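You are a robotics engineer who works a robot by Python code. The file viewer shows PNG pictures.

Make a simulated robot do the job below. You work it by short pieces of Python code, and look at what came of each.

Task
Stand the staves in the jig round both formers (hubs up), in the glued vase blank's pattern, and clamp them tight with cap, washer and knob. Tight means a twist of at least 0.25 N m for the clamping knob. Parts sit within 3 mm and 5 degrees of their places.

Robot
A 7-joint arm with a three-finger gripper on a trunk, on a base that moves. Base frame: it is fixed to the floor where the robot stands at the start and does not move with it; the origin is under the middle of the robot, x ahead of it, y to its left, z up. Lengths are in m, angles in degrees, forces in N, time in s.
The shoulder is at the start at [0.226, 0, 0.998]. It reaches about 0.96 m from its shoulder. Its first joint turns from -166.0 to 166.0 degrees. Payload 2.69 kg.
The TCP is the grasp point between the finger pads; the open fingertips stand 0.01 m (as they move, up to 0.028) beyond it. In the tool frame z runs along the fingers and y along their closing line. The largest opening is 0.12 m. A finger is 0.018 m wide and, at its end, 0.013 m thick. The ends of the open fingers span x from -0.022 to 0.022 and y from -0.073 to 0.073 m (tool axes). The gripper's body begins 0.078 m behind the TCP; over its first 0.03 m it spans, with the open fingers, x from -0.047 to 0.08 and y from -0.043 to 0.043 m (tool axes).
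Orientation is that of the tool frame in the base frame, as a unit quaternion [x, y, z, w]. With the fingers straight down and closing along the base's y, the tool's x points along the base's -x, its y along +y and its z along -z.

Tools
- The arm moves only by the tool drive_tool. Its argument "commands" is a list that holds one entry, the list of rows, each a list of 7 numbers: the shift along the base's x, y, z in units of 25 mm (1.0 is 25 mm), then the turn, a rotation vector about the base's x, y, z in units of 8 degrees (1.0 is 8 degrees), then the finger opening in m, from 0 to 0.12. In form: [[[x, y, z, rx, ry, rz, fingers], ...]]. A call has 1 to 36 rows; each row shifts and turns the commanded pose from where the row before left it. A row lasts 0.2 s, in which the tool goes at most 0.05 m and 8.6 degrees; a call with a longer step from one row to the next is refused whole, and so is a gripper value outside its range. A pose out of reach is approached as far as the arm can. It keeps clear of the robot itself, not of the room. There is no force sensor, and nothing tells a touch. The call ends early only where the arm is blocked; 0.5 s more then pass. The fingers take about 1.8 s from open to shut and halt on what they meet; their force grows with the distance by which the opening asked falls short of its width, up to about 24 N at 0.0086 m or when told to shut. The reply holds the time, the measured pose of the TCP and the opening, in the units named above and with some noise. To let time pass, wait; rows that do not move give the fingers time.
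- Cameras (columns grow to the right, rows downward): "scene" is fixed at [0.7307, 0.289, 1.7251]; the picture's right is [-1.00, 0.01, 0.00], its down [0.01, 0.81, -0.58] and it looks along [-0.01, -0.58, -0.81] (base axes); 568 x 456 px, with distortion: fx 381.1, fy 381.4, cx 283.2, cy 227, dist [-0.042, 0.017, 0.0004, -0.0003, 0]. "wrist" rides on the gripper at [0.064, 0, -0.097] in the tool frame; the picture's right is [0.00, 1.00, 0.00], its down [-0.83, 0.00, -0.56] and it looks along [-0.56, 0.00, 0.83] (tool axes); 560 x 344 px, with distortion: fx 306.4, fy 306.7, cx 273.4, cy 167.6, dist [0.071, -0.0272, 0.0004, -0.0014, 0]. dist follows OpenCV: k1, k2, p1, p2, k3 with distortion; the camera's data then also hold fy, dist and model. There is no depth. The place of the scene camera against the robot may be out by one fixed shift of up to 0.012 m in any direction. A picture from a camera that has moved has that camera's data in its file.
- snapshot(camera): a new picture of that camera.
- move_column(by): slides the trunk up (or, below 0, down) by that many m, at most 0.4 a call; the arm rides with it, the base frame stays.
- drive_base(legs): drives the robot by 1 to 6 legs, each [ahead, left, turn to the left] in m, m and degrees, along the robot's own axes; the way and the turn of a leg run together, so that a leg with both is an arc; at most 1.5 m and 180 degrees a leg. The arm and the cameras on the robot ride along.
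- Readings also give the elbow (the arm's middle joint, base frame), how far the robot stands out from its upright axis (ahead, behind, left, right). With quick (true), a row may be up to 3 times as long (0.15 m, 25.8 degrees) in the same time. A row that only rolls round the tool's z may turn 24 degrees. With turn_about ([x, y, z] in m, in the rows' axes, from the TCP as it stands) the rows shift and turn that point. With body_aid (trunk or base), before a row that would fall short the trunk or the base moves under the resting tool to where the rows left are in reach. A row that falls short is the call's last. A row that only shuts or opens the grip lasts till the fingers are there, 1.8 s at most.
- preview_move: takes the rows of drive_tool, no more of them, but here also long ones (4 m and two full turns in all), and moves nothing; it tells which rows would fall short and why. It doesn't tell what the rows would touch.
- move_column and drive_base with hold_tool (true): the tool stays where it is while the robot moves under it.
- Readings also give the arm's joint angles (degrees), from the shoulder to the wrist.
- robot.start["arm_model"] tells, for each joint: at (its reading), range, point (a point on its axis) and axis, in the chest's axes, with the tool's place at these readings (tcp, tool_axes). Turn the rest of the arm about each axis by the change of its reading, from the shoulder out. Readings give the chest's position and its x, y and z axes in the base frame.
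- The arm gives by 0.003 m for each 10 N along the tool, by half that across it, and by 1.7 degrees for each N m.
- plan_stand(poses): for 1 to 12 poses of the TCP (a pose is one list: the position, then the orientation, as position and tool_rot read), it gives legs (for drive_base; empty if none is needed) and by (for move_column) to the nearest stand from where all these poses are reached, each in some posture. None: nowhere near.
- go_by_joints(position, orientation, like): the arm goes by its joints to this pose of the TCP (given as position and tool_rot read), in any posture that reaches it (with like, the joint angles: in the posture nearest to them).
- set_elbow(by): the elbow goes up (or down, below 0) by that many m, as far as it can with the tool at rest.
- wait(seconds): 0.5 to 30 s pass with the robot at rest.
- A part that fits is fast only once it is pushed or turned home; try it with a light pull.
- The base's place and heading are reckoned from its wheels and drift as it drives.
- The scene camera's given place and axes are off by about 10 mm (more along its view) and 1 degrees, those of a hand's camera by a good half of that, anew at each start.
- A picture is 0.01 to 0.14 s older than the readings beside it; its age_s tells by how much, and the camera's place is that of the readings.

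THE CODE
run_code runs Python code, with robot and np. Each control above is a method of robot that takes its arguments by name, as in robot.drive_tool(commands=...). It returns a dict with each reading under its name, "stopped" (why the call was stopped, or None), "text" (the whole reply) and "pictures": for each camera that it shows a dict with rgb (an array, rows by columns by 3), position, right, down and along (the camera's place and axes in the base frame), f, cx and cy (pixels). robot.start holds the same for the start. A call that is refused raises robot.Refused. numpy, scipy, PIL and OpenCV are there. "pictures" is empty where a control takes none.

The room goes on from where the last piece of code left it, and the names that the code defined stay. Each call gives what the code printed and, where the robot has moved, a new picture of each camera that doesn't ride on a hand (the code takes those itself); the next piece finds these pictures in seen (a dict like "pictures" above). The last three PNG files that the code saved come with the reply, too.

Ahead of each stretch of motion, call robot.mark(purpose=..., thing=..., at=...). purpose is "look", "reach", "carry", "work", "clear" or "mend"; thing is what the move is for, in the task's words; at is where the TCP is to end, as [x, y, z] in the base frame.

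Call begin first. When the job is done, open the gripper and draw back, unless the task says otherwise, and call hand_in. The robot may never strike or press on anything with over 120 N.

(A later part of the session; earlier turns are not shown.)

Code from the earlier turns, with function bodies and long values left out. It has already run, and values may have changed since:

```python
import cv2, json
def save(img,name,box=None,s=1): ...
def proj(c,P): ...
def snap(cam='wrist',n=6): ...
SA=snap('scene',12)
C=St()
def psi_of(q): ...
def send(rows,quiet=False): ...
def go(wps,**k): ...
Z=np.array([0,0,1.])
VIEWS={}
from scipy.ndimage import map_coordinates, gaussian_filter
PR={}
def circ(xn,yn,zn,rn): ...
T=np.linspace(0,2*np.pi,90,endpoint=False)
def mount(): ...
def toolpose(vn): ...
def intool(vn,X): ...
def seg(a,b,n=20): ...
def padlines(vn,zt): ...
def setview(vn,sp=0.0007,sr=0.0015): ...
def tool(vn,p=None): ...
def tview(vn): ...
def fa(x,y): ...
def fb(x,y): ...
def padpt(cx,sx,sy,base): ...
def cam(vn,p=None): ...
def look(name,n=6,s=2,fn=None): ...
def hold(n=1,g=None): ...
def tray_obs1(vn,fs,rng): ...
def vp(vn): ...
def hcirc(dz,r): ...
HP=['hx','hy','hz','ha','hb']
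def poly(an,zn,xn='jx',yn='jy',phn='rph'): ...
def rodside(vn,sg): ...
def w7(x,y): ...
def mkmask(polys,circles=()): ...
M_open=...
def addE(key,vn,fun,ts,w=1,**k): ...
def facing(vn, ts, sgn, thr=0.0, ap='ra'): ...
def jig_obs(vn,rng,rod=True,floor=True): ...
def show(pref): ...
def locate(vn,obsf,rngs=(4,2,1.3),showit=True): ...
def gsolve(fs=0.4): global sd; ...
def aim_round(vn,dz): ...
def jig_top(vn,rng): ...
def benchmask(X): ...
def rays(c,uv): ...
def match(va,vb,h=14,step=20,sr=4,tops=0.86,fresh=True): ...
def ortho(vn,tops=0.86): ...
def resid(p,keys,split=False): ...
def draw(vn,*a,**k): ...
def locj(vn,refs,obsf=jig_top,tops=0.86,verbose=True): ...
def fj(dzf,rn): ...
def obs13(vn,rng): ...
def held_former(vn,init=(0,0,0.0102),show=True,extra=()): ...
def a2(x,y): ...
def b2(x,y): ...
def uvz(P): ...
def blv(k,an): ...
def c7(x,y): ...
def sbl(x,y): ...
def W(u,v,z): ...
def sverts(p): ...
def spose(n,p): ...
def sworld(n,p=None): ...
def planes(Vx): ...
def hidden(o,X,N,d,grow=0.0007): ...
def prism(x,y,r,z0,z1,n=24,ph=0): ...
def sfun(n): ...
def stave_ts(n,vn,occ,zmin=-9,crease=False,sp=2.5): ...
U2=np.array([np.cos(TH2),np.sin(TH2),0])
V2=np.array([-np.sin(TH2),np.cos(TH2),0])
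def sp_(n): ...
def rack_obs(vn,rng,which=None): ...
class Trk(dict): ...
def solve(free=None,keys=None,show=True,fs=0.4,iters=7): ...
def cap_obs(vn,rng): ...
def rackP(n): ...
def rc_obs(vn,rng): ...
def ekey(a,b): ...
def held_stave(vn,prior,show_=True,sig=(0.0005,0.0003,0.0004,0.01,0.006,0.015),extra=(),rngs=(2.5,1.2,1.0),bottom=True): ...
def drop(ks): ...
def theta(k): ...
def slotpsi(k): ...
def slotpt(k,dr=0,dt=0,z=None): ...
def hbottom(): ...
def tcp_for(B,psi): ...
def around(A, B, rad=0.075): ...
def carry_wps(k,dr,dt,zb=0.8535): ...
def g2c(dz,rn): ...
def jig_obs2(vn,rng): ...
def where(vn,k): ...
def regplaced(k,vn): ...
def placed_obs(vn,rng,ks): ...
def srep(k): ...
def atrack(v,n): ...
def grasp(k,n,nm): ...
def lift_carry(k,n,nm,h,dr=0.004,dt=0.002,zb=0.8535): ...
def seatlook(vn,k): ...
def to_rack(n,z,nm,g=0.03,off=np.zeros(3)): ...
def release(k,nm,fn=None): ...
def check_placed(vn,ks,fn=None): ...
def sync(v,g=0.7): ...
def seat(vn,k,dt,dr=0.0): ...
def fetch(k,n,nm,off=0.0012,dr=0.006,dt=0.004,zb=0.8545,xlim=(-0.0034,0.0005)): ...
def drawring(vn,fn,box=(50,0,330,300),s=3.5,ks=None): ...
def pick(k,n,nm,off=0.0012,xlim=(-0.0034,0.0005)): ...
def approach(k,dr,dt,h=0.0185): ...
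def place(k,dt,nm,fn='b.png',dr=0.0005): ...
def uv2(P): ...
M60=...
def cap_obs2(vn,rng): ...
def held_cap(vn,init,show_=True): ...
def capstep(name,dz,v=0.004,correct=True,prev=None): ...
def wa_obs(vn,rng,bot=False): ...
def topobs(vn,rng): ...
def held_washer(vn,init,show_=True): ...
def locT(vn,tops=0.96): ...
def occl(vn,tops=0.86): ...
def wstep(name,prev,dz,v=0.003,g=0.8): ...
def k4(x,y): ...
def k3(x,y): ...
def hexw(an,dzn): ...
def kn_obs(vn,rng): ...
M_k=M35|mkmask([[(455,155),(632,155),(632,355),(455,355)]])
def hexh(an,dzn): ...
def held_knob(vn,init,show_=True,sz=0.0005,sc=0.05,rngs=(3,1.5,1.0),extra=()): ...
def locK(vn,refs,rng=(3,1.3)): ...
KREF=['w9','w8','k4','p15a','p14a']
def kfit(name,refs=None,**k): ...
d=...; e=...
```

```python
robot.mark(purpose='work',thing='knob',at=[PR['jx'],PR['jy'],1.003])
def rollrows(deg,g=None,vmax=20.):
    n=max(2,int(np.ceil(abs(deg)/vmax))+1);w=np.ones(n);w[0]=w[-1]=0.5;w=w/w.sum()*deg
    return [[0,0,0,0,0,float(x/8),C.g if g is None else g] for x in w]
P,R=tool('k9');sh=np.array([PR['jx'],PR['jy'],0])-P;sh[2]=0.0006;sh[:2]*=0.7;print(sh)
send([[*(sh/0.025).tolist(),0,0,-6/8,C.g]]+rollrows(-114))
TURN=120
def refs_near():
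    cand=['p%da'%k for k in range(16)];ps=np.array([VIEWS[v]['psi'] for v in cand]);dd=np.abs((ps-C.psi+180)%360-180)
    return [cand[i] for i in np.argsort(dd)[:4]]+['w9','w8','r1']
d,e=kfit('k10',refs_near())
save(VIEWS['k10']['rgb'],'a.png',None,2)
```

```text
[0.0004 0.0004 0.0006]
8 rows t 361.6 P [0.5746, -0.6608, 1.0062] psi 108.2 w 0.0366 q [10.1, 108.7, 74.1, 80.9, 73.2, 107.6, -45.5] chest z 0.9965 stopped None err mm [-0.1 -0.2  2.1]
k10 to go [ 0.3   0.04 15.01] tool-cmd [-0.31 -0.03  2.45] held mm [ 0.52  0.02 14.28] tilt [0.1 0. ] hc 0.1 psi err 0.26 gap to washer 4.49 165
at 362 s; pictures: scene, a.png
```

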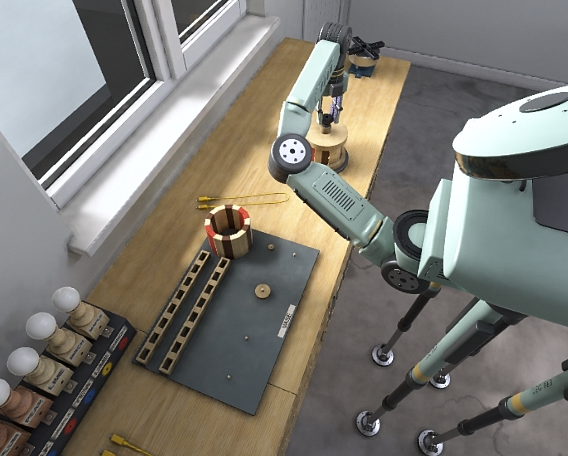

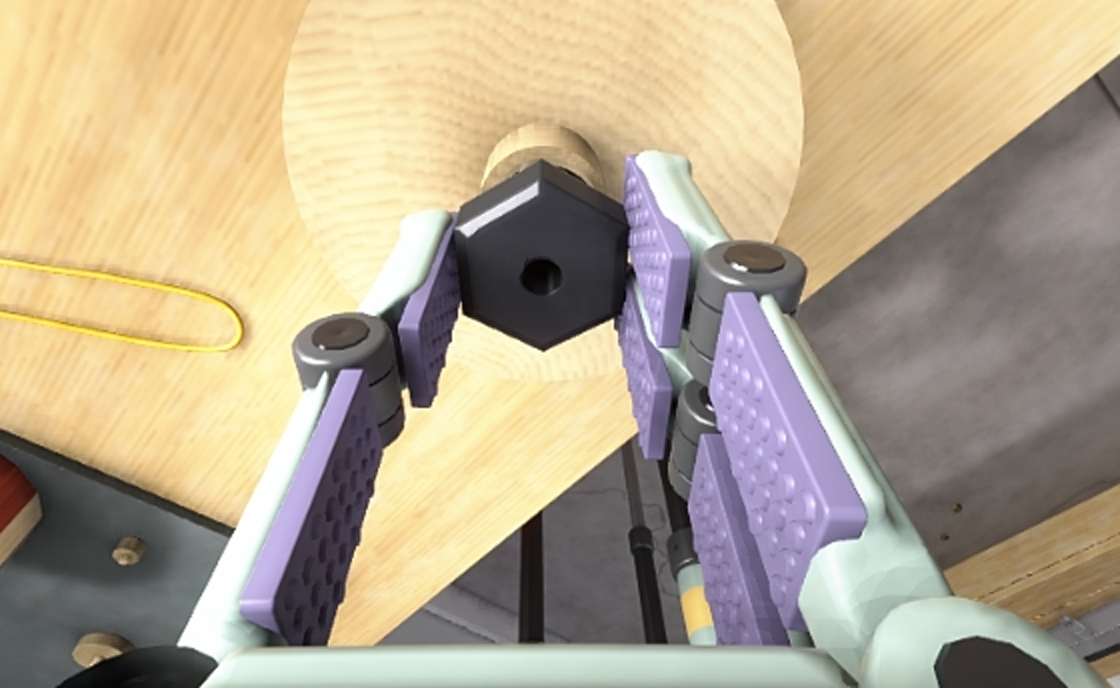

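```python
send(rollrows(-204));TURN+=204
d,e=kfit('k11',refs_near())
save(VIEWS['k11']['rgb'],'a.png',None,2)
```

```text
12 rows t 364.4 P [0.5756, -0.6613, 1.0045] psi -96.5 w 0.0366 q [10.6, 107.9, 73.4, 80.6, 74.2, 108.5, 159.1] chest z 0.9968 stopped None err mm [ 0.9 -0.7  0.4]
k11 to go [-0.06  0.11 15.85] tool-cmd [ 0.03 -1.27  1.47] held mm [ 0.73  0.05 14.14] tilt [ 0.2 -0.9] hc -0.2 psi err -0.50 gap to washer 3.65 197
at 364 s; pictures: scene, a.png
```

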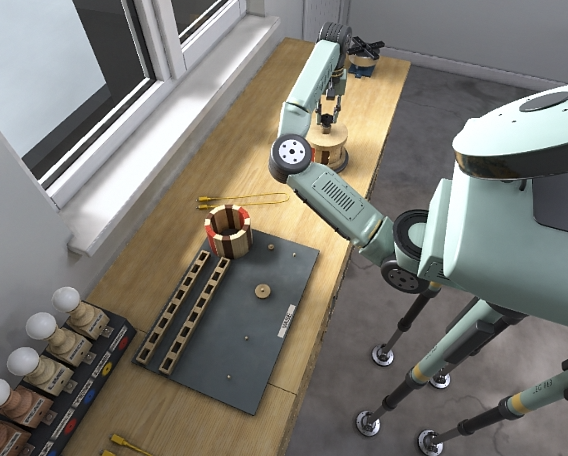

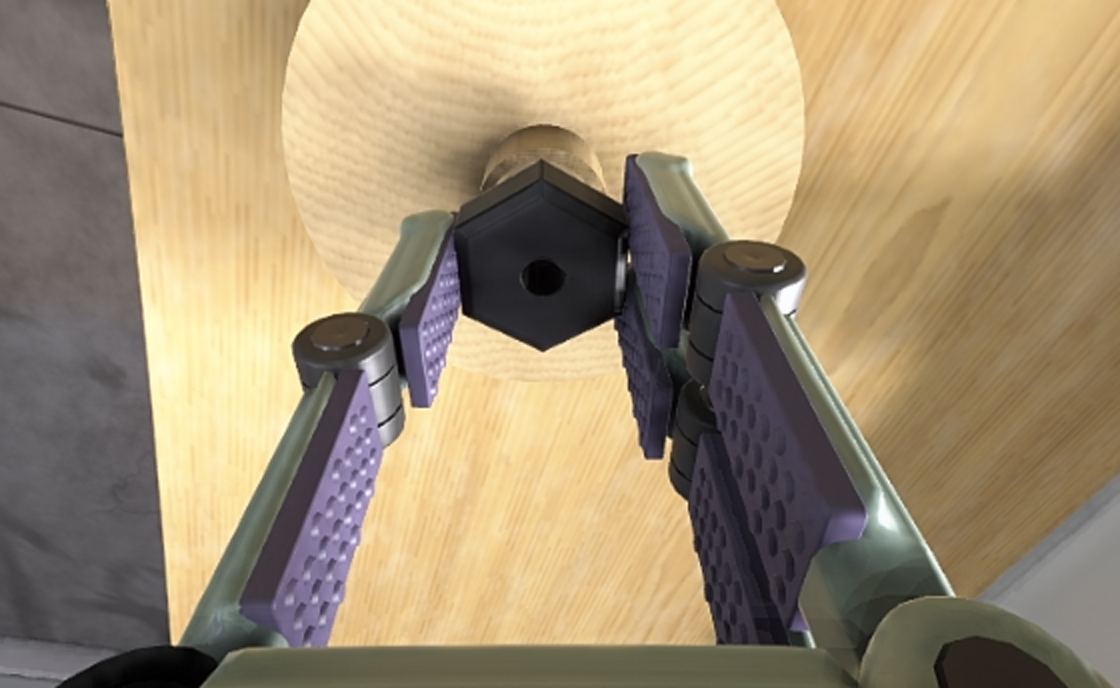

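```python
def regrip(name,back=300,dz=0.0):
    send([[0,0,dz/0.025,0,0,0,0.052]]+hold(1,0.052)+rollrows(back,0.052,23.5) if dz else hold(1,0.052)+rollrows(back,0.052,23.5))
    c=look(name);c['mask']=M60|M_k;locK(name,refs_near()+['k4'])
    P,R=tool(name);h=R.T@(np.array([PR['jx'],PR['jy'],C.ktop])-P)
    drop(held_knob(name,[h[0],h[1],h[2],0,0,0],False,sz=0.0003));print(name,'pred',(h*1e3).round(2),'fit',(np.array([PR[q] for q in HP[:3]])*1e3).round(2),'hc %.1f'%np.degrees(PR['hc']),'tool-cmd',((P-C.P)*1e3).round(2))
    return h,R
P,R=tool('k11');C.ktop=P[2]-0.0144
h,R=regrip('k12')
save(VIEWS['k12']['rgb'],'b.png',(180,40,380,210),5)
assert abs(np.degrees(PR['hc']))<5 and np.abs(h[:2]).max()<0.003
if np.hypot(*h[:2])>0.001: go([(C.P+0.8*(R@[h[0],h[1],0]),None,None,0.003)],blend=0)
send(hold(1,0.02)+rollrows(-300,0.02));TURN+=300
d,e=kfit('k13',refs_near()+['k11'])
save(VIEWS['k13']['rgb'],'a.png',None,2)
```

```text
15 rows t 368.3 P [0.5745, -0.6602, 1.0046] psi -156.1 w 0.0515 q [8.5, 115.6, 82.2, 81.2, 65.6, 100.8, -138.8] chest z 0.9984 stopped None err mm [-0.2  0.4  0.5]
k12 pred [ 0.01  1.01 13.5 ] fit [-0.2   0.84 13.36] hc -0.2 tool-cmd [-0.4   0.33  0.57]
1 rows t 368.6 P [0.5748, -0.6602, 1.0045] psi -156.2 w 0.0515 q [8.5, 115.6, 82.2, 81.1, 65.5, 100.8, -138.5] chest z 0.9983 stopped None err mm [-0.3  1.2  0.4]
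17 rows t 373.1 P [0.5756, -0.6612, 1.0038] psi -96.5 w 0.0361 q [10.7, 107.3, 73.2, 80.8, 74.7, 108.8, 158.8] chest z 0.9984 stopped None err mm [ 0.5  0.2 -0.3]
k13 to go [-0.16  0.19 16.99] tool-cmd [-0.22  0.32 -0.5 ] held mm [-0.32  0.09 13.31] tilt [ 0.3 -1.1] hc -0.4 psi err -0.40 gap to washer 2.51 339
at 373 s; pictures: scene, b.png, a.png
```

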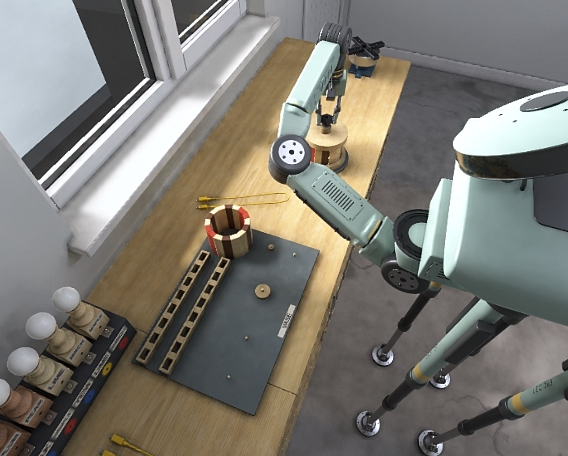

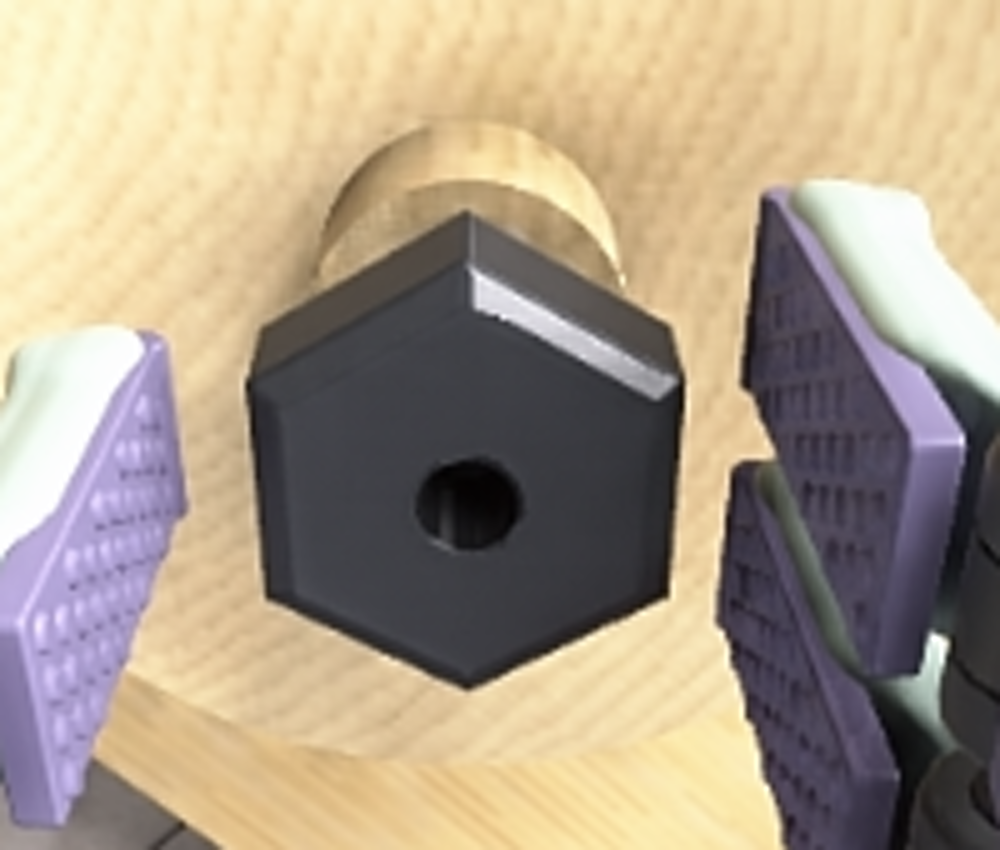

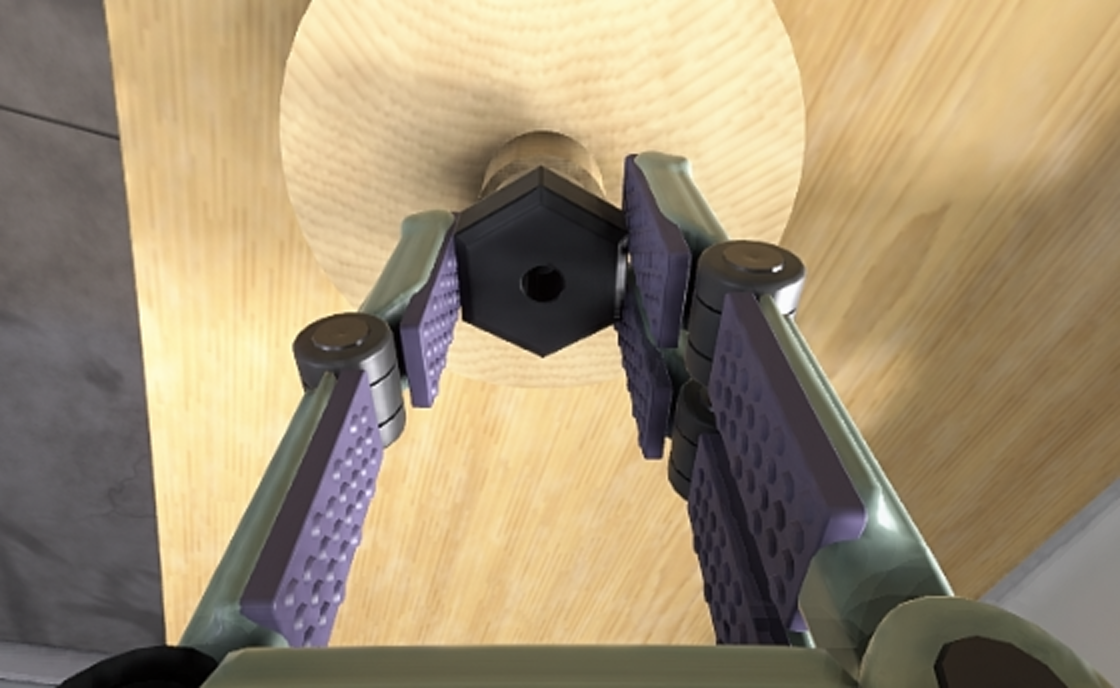

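```python
P,R=tool('k13');C.ktop=P[2]-0.0134
h,R=regrip('k14',dz=-0.0012)
assert abs(np.degrees(PR['hc']))<5 and np.abs(h[:2]).max()<0.003
if np.hypot(*h[:2])>0.0013: go([(C.P+0.8*(R@[h[0],h[1],0]),None,None,0.003)],blend=0)
send(hold(1,0.02)+rollrows(-300,0.02));TURN+=300
d,e=kfit('k15',refs_near()+['k11'])
save(VIEWS['k15']['rgb'],'a.png',None,2)
```

```text
16 rows t 376.9 P [0.5751, -0.6617, 1.0035] psi -155.8 w 0.0526 q [8.6, 116.2, 83.2, 81.0, 64.9, 100.1, -138.7] chest z 0.9983 stopped None err mm [ 0.  -0.3  0.6]
k14 pred [ 0.54 -0.16 12.96] fit [ 0.42 -0.26 12.91] hc 0.2 tool-cmd [-0.72 -0.23  0.26]
17 rows t 381.1 P [0.5762, -0.6606, 1.0022] psi -96.3 w 0.0366 q [10.4, 108.1, 74.1, 80.8, 73.9, 107.9, 159.0] chest z 0.9966 stopped None err mm [ 1.1  0.8 -0.7]
k15 to go [-0.13  0.07 17.89] tool-cmd [-0.24 -0.48 -0.44] held mm [ 0.71  0.02 13.07] tilt [ 0.2 -1.2] hc 0.1 psi err -0.24 gap to washer 1.61 339
at 381 s; pictures: scene, a.png
```

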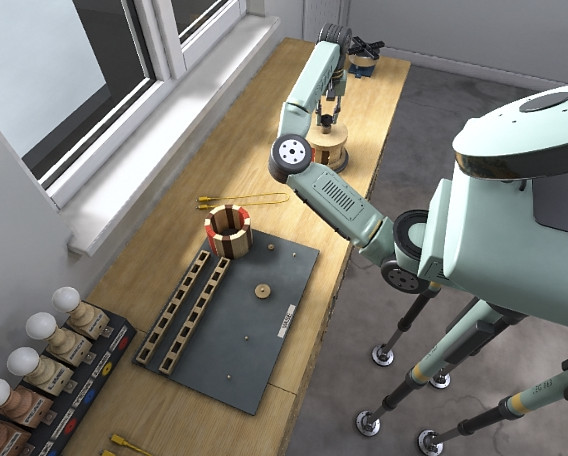

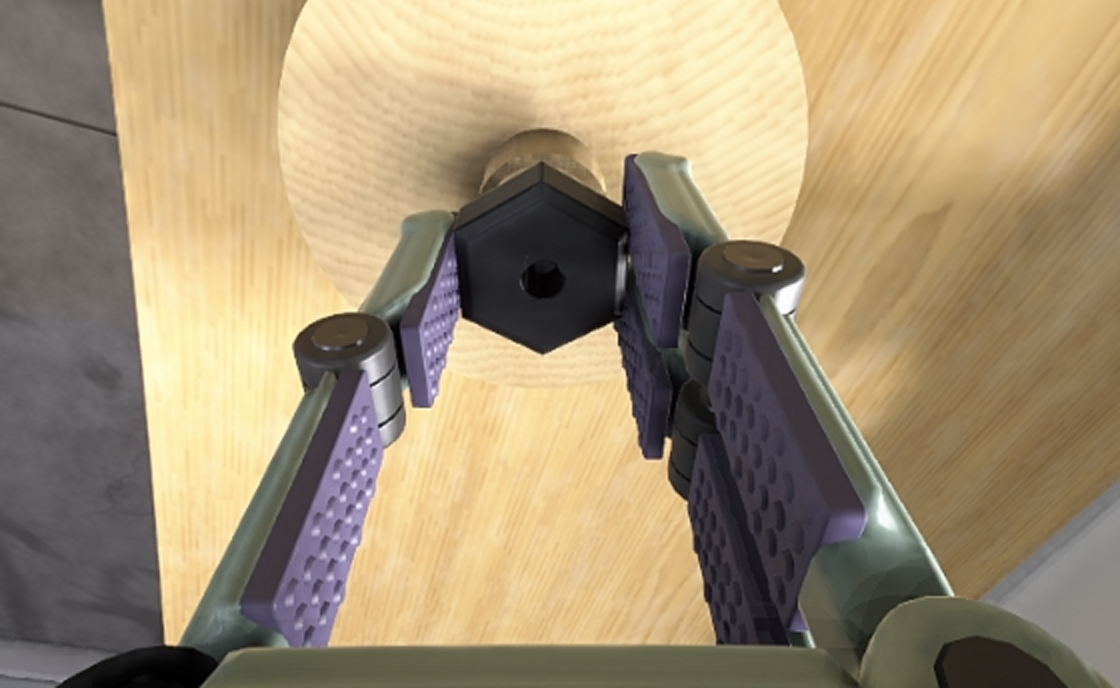

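```python
P,R=tool('k15');C.ktop=P[2]-0.0130
h,R=regrip('k16',dz=-0.0008)
assert abs(np.degrees(PR['hc']))<5 and np.abs(h[:2]).max()<0.003
if np.hypot(*h[:2])>0.0013: go([(C.P+0.8*(R@[h[0],h[1],0]),None,None,0.003)],blend=0)
NK=[16]
def turnstep(deg,close=False,vmax=20):
    global TURN
    r=send((hold(1,0.02) if close else [])+rollrows(-deg,0.02,vmax),quiet=True);TURN+=deg
    NK[0]+=1;name='k%d'%NK[0];c=look(name,n=4);c['mask']=M_k
    drop(held_knob(name,[PR[q] for q in HP[:3]]+[0,0,PR['hc']],False,sz=0.0002,rngs=(4,2,1.0)))
    pe=(psi_of(r['tool_rot'])-C.psi+180)%360-180;hc=np.degrees(PR['hc'])
    print(name,'turn',TURN,'psi %.0f'%C.psi,'psi lag %.2f'%pe,'width %.4f'%r['gripper_width'],'hc %.2f'%hc,'J7',r['joint angles'][6],'z',r['position'][2]);return pe,r['gripper_width'],hc
pe,w,hc=turnstep(120,True)
while C.psi>-80 and abs(hc)<1.3 and w<0.0374 and pe<1.0:
    pe,w,hc=turnstep(30,vmax=15)
save(VIEWS['k%d'%NK[0]]['rgb'],'a.png',None,2)
```

```text
16 rows t 385.1 P [0.5758, -0.6621, 1.0023] psi -155.8 w 0.0523 q [8.6, 115.8, 82.6, 80.9, 65.5, 100.4, -138.8] chest z 0.9968 stopped None err mm [ 0.7 -0.7  0.2]
k16 pred [-0.11 -1.11 13.11] fit [-0.23 -1.23 13.24] hc 0.4 tool-cmd [ 0.25 -0.8   0.47]
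k17 turn 1044 psi 84 psi lag -0.16 width 0.0364 hc 0.50 J7 -20.9 z 1.0035
k18 turn 1074 psi 54 psi lag -0.25 width 0.0364 hc 0.30 J7 8.9 z 1.0034
k19 turn 1104 psi 24 psi lag 0.01 width 0.0364 hc -0.15 J7 38.8 z 1.0033
k20 turn 1134 psi -6 psi lag -0.30 width 0.0364 hc -0.10 J7 68.9 z 1.0032
k21 turn 1164 psi -36 psi lag -0.36 width 0.0364 hc 0.43 J7 99.1 z 1.0031
k22 turn 1194 psi -66 psi lag -0.17 width 0.0364 hc 0.23 J7 129.3 z 1.003
k23 turn 1224 psi -96 psi lag 0.09 width 0.0364 hc -0.05 J7 158.4 z 1.0022
at 394 s; pictures: scene, a.png
```

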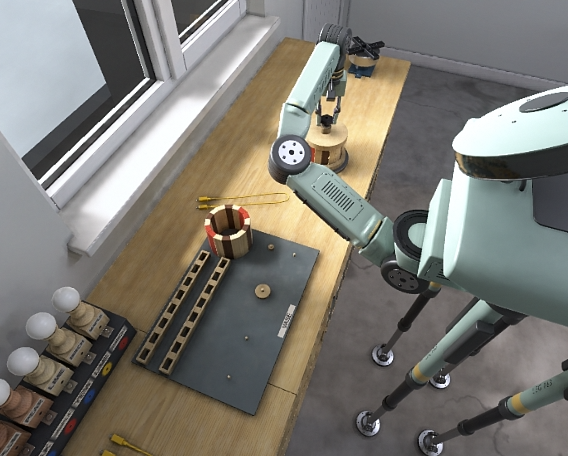

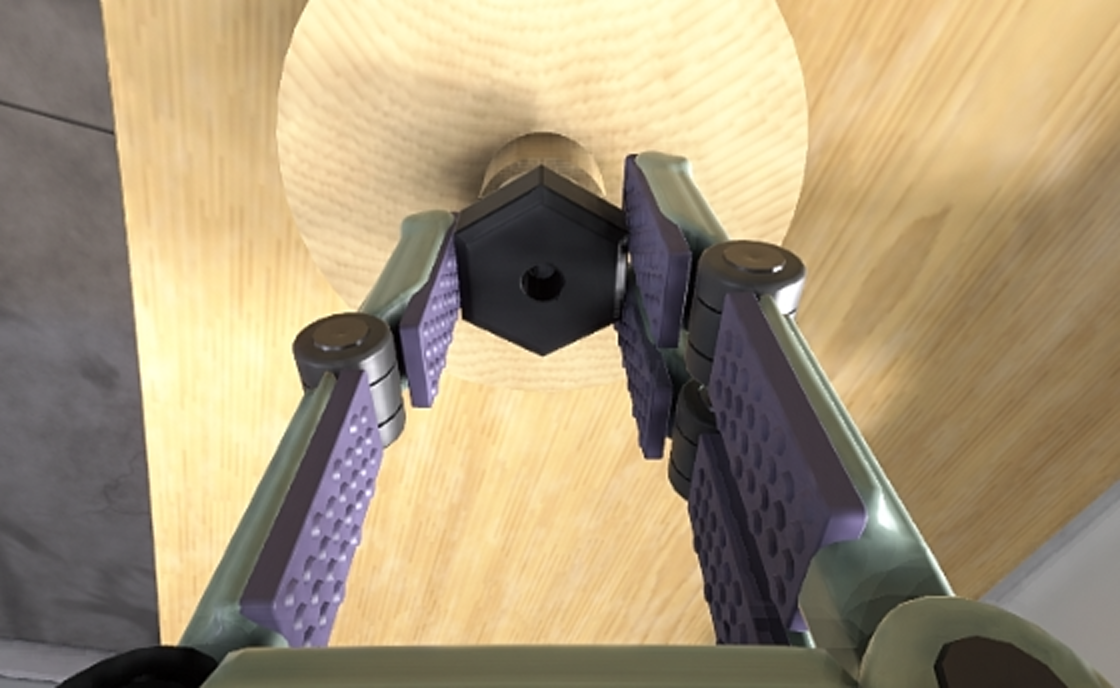

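```python
d,e=kfit('k24',refs_near()+['k11']);NK[0]=25
P,R=tool('k24');C.ktop=P[2]-PR['hz']
h,R=regrip('k25',dz=-0.0008)
assert abs(np.degrees(PR['hc']))<5 and np.abs(h[:2]).max()<0.003
if np.hypot(*h[:2])>0.0013: go([(C.P+0.8*(R@[h[0],h[1],0]),None,None,0.003)],blend=0)
pe,w,hc=turnstep(30,True,15);w0=w
while C.psi>-80 and abs(hc)<1.3 and w<w0+0.0008 and pe<1.0:
    pe,w,hc=turnstep(30,vmax=15)
save(VIEWS['k%d'%NK[0]]['rgb'],'a.png',None,2)
```

```text
k24 to go [-0.14  0.27 19.04] tool-cmd [-0.17  0.19 -0.34] held mm [-0.19  0.06 13.52] tilt [ 0.3 -1.2] hc -0.1 psi err 0.03 gap to washer 0.46 345
16 rows t 398.7 P [0.5761, -0.6616, 1.0031] psi -156.0 w 0.0517 q [8.7, 115.4, 82.4, 80.9, 65.8, 100.7, -138.7] chest z 0.9967 stopped None err mm [ 1.  -0.2  1.8]
k25 pred [-0.11 -0.76 13.59] fit [-0.22 -0.83 13.64] hc 1.5 tool-cmd [ 0.11 -0.52  0.52]
k26 turn 1254 psi 174 psi lag -0.31 width 0.0370 hc 1.08 J7 -109.5 z 1.0029
k27 turn 1284 psi 144 psi lag -0.25 width 0.0370 hc 1.55 J7 -80.4 z 1.0028
at 402 s; pictures: scene, a.png
```

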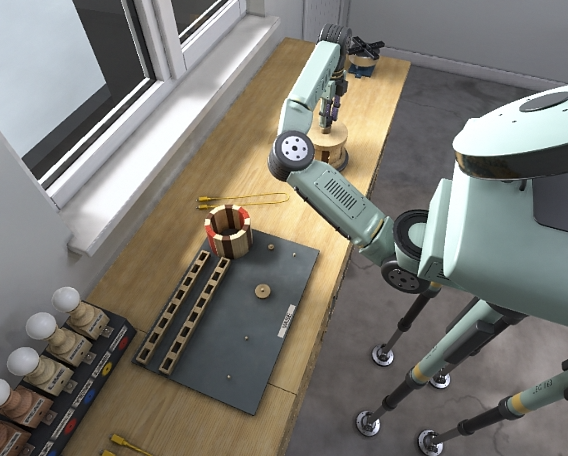

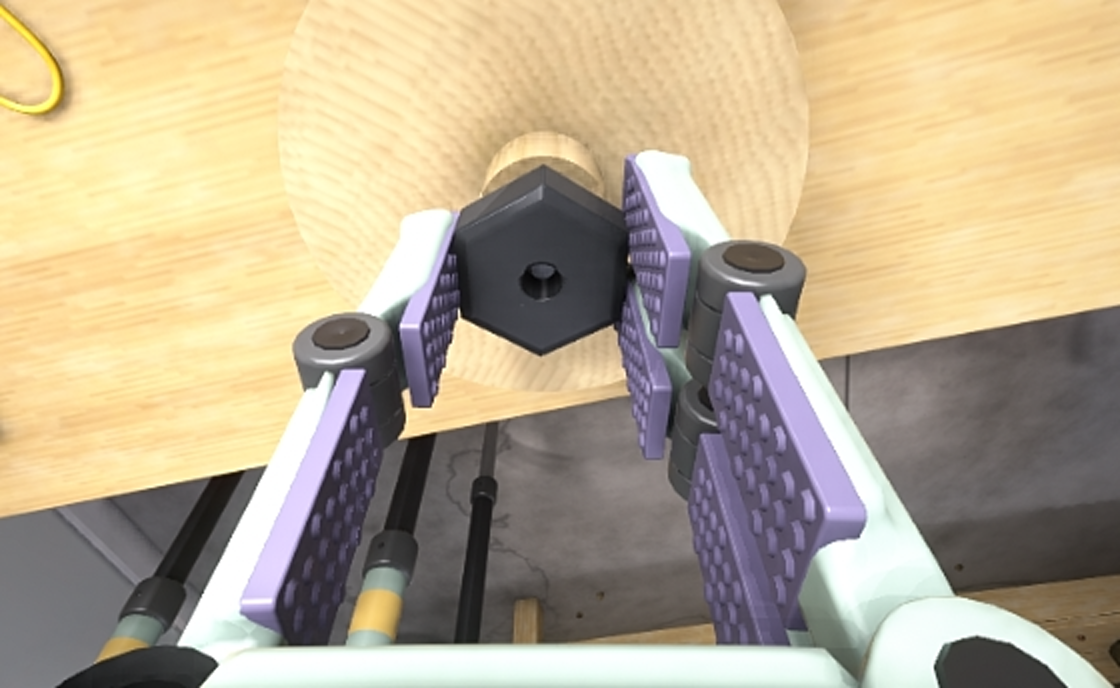

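```python
while C.psi>-80 and hc>-1.2 and w<w0+0.0008 and pe<1.0:
    pe,w,hc=turnstep(30,vmax=15)
save(VIEWS['k%d'%NK[0]]['rgb'],'a.png',None,2)
```

```text
k28 turn 1314 psi 114 psi lag -0.08 width 0.0370 hc 1.26 J7 -51.4 z 1.0027
k29 turn 1344 psi 84 psi lag -0.16 width 0.0370 hc 1.49 J7 -21.1 z 1.0026
k30 turn 1374 psi 54 psi lag 0.00 width 0.0370 hc 1.07 J7 8.9 z 1.0005
k31 turn 1404 psi 24 psi lag -0.23 width 0.0370 hc 0.65 J7 38.5 z 1.0004
k32 turn 1434 psi -6 psi lag 0.50 width 0.0361 hc 0.21 J7 68.1 z 1.0003
k33 turn 1464 psi -36 psi lag 1.20 width 0.0373 hc -1.41 J7 97.5 z 1.0001
at 407 s; pictures: scene, a.png
```

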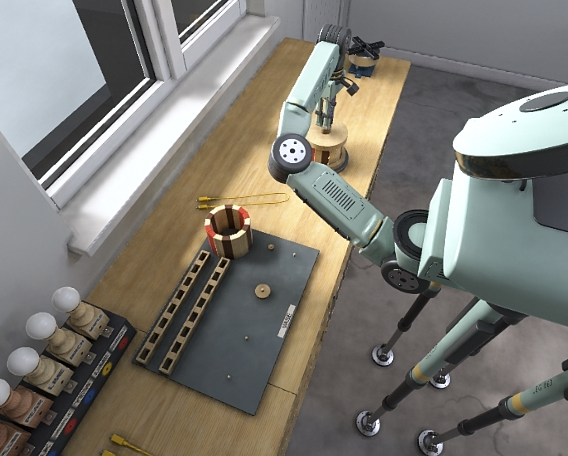

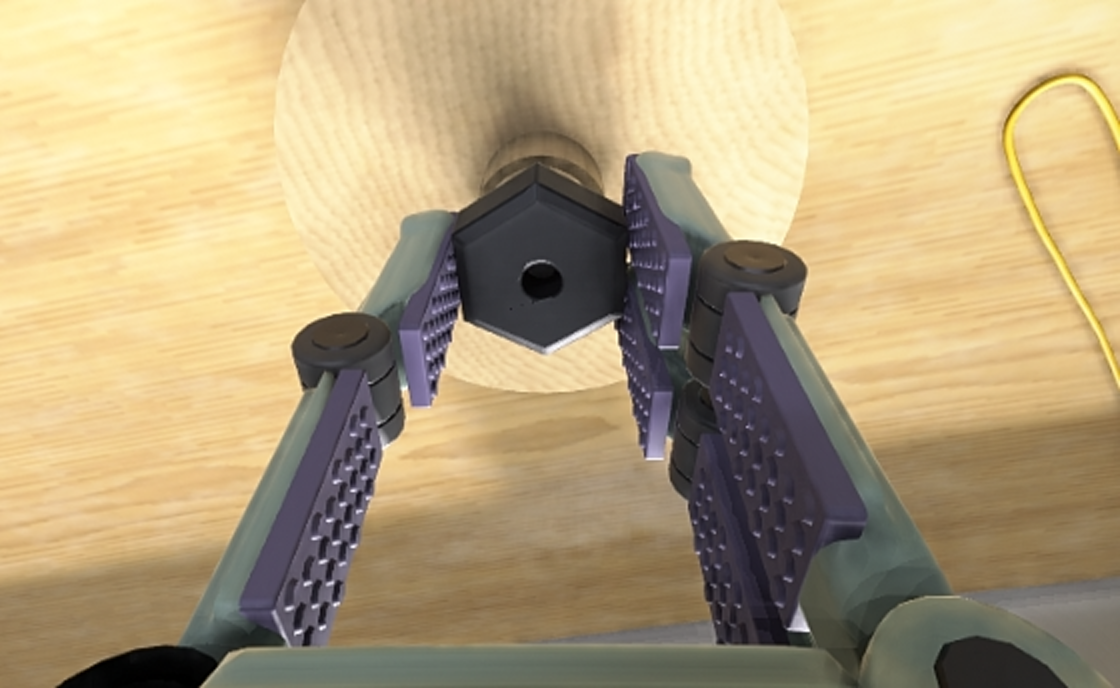

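```python
for name in['k20','k21','k22','k29','k30','k31','k32','k33']:
    ps=VIEWS[name]['psi'];cand=['p%da'%k for k in range(16)];dd=np.abs((np.array([VIEWS[v]['psi'] for v in cand])-ps+180)%360-180)
    n=locK(name,[cand[i] for i in np.argsort(dd)[:3]]+['w9','w8','w16','r1']);P,R=tool(name)
    drop(held_knob(name,[0,0,0.0135,0,0,-0.02 if name=='k33' else 0.01],False,sz=0.0004,rngs=(4,2.5,1.5,1.0)))
    lag=(np.degrees(np.arctan2(-R[0,1],R[1,1]))-ps+180)%360-180
    print(name,'psi %.0f lag %.2f hc %.2f'%(ps,lag,np.degrees(PR['hc'])),'knob top %.4f'%(P[2]-PR['hz']),sum(n))
def captex(vn,z=0.9366):
    c=cam(vn);rr,aa=np.meshgrid(np.arange(0.028,0.068,0.0005),np.radians(np.arange(0,360,0.5)),indexing='ij')
    X=np.stack([PR['jx']+rr*np.cos(aa),PR['jy']+rr*np.sin(aa),np.full(rr.shape,z)],-1);uv=proj(c,X.reshape(-1,3)).reshape(*rr.shape,2).astype(np.float32)
    g=np.log(VIEWS[vn]['fl'][...,2]+10).astype(np.float32);g=g-gaussian_filter(g,3)
    m=cv2.dilate((M60|M_k|mkmask([[(470,110),(620,110),(620,200),(470,200)]])).astype(np.uint8),np.ones((9,9),np.uint8))
    ok=(cv2.remap(m,uv[...,0],uv[...,1],cv2.INTER_NEAREST,borderValue=1)==0)
    return cv2.remap(g,uv[...,0],uv[...,1],cv2.INTER_LINEAR)*ok
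A=captex('k21');B=captex('k33');cc=[(np.roll(A,s,1)*B).sum()/np.sqrt((A*A).sum()*(B*B).sum()) for s in range(-120,121)];print('cap turn',(np.argmax(cc)-120)*0.5,max(cc))
A=captex('a7');cc=[(np.roll(A,s,1)*B).sum()/np.sqrt((A*A).sum()*(B*B).sum()) for s in range(-120,121)];print('cap turn since washer',(np.argmax(cc)-120)*0.5,max(cc))
```

```text
k20 psi -6 lag -0.35 hc -0.07 knob top 0.9885 441
k21 psi -36 lag -0.35 hc 0.59 knob top 0.9884 340
k22 psi -66 lag -0.29 hc 0.26 knob top 0.9886 386
k29 psi 84 lag -0.17 hc 1.48 knob top 0.9885 204
k30 psi 54 lag 0.13 hc 1.03 knob top 0.9879 252
k31 psi 24 lag 0.02 hc 0.69 knob top 0.9879 289
k32 psi -6 lag 0.44 hc 0.22 knob top 0.9874 431
k33 psi -36 lag 1.36 hc -1.46 knob top 0.9874 354
cap turn 0.0 0.92436504
cap turn since washer 0.0 0.7203754
at 407 s; pictures: none, as the robot has not moved
```

```python
Pend=np.array([PR['jx'],PR['jy'],1.07])-0.13*U2+0.10*V2
robot.mark(purpose='clear',thing='knob',at=Pend.tolist())
send(hold(1,0.06))
c=look('k34');c['mask']=M60|M_k;locK('k34',['w9','w8','w16','k33']);P,R=tool('k34')
drop(held_knob('k34',[0,0,0.0135,0,0,-0.05],False,sz=0.0004,rngs=(4,2.5,1.5,1.0)))
print('lag after release %.2f, hc %.2f'%((np.degrees(np.arctan2(-R[0,1],R[1,1]))-C.psi+180)%360-180,np.degrees(PR['hc'])),'knob top %.4f'%(P[2]-PR['hz']))
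go([(np.r_[C.P[:2],1.055],None,0.08,0.02),(Pend,-40,0.12)],blend=0.015)
c=look('z1',fn='a.png')
sc=snap('scene',8);save(sc['rgb'],'b.png',(285,100,360,185),12)
```

```text
1 rows t 407.8 P [0.5745, -0.6616, 1.0011] psi -36.3 w 0.0595 q [10.3, 108.4, 74.8, 80.9, 73.2, 107.3, 98.9] chest z 0.9986 stopped None err mm [-0.6 -0.2 -0.2]
lag after release -0.26, hc -3.70 knob top 0.9874
9 rows t 410.1 P [0.4939, -0.5194, 1.0694] psi -39.9 w 0.1196 q [-0.8, 114.0, 58.9, 105.2, 56.5, 110.3, 81.5] chest z 0.9986 stopped None err mm [ 1.7  0.2 -0.6]
at 410 s; pictures: scene, a.png, b.png
```

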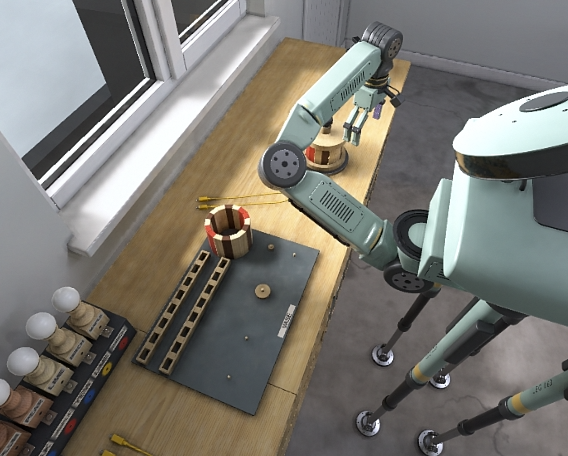

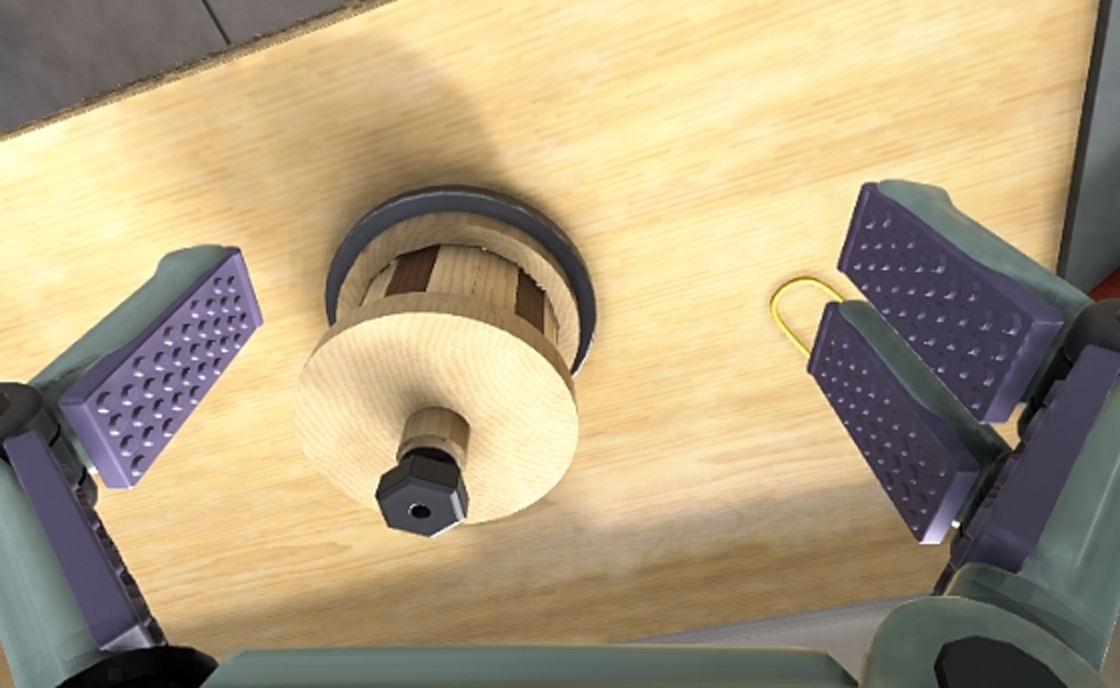

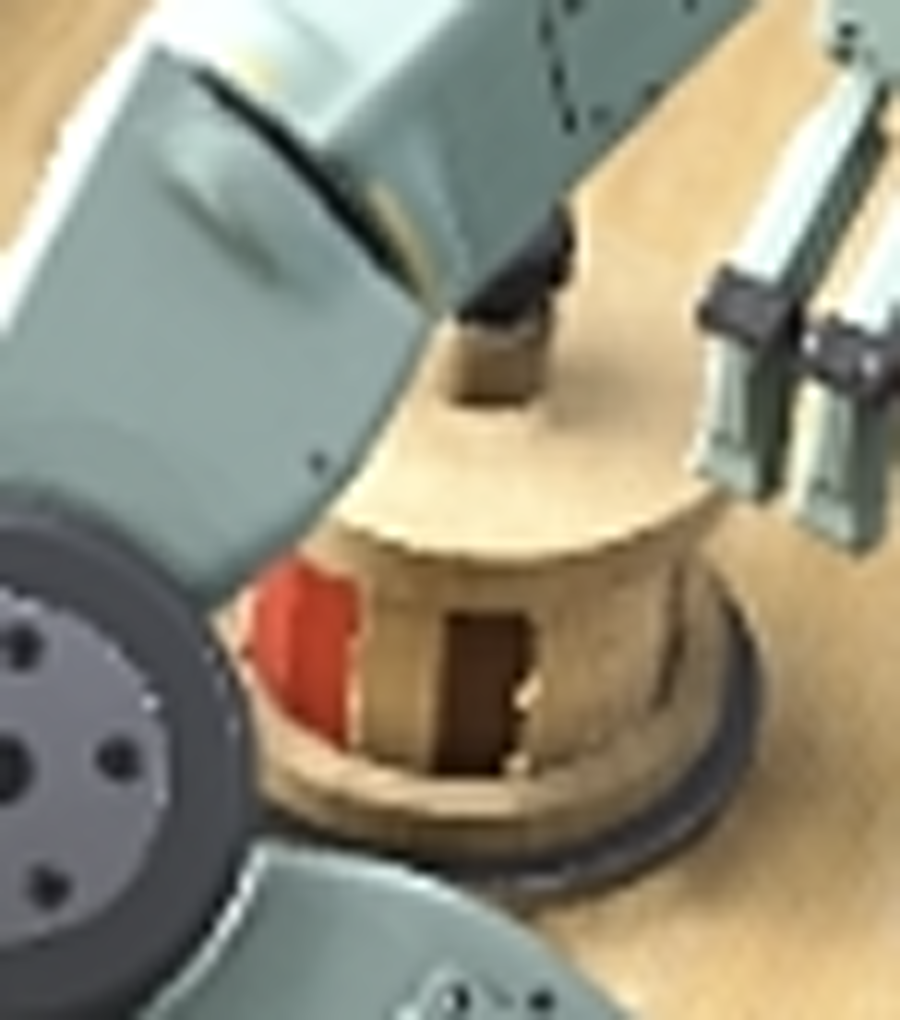

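```python
VIEWS['z1']['mask']=M_open;print(locK('z1',['w1','w7','w8','w9']))
ex=[circ('jx','jy','w2z','war')(PR,T[::2]),circ('jx','jy','capz','chr')(PR,T[::2]),circ('jx','jy','capz','cdr')(PR,T)-[0,0,0.02],circ('jx','jy','ringz','ringR')(PR,T)]
for k in range(4,11):
    a=theta(k)+np.pi/16;r_=0.0597/np.cos(np.pi/16);b=np.array([PR['jx']+r_*np.cos(a),PR['jy']+r_*np.sin(a),0]);ex.append(seg(b+0.848*Z,b+0.9*Z,12))
draw('z1','a.png',(135,80,310,280),5,ex,False)
d=np.abs(sc['fl']-SA['fl']).mean(2);save(np.hstack([SA['rgb'][180:456,0:340],sc['rgb'][180:456,0:340]]),'b.png',None,2)
```

```text
[207, 77, 79, 100]
at 410 s; pictures: a.png, b.png
```

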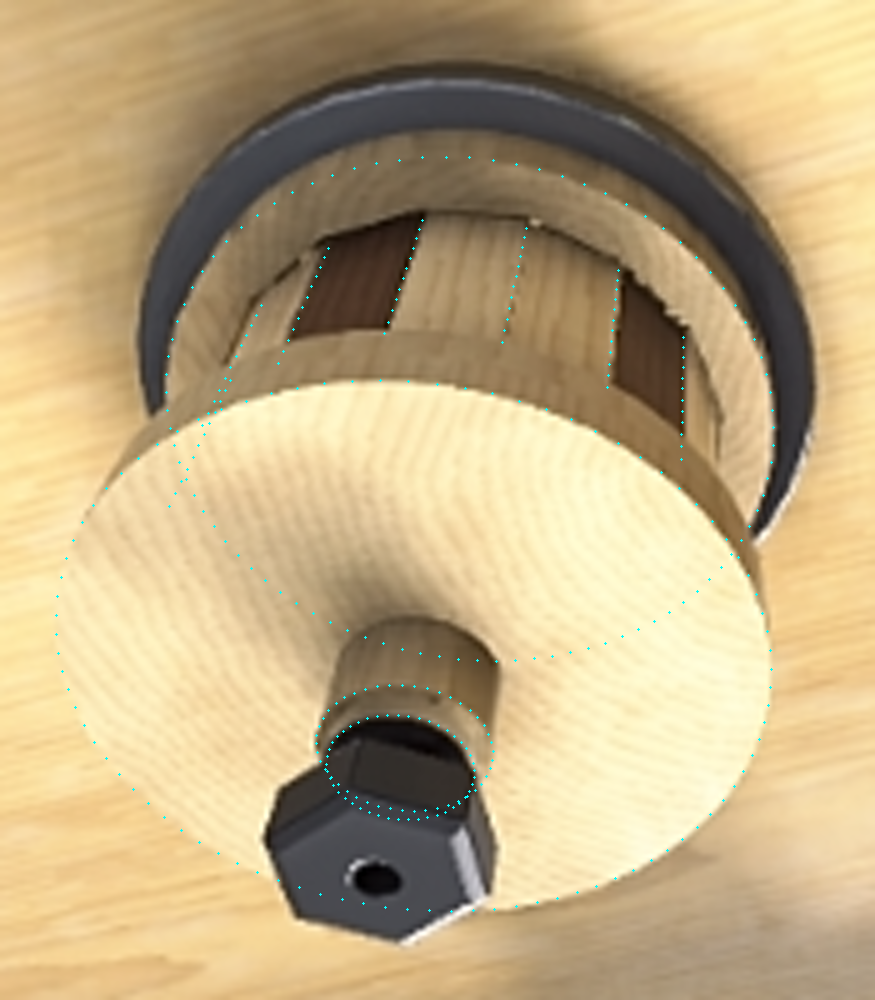

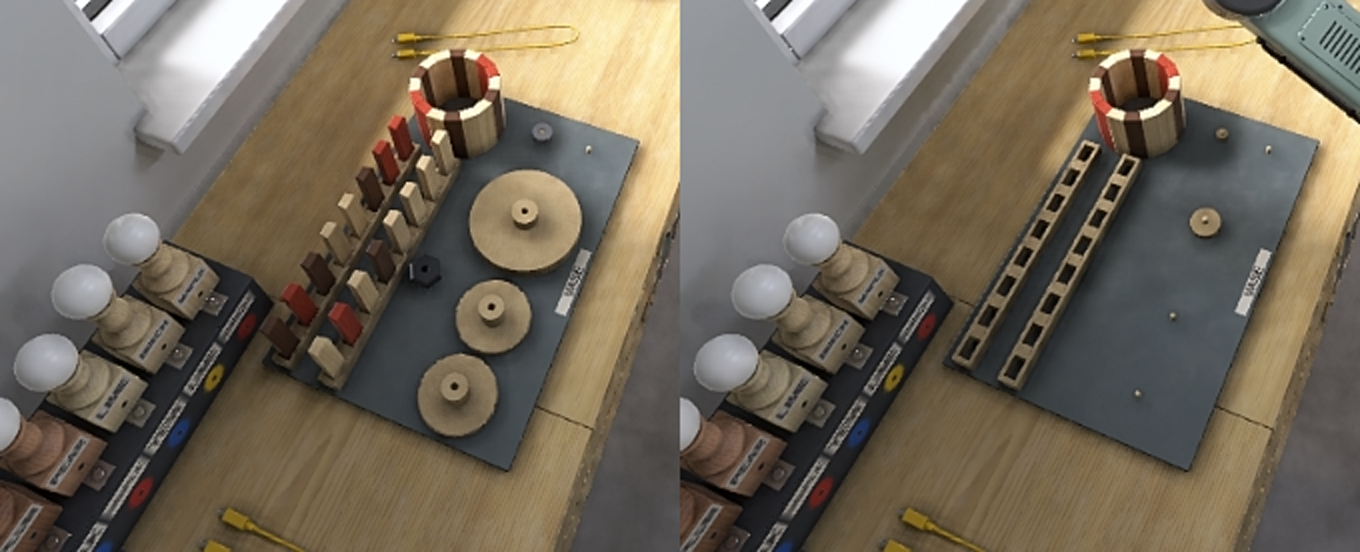

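Request:
hand_in()

```text
Handed in.
```

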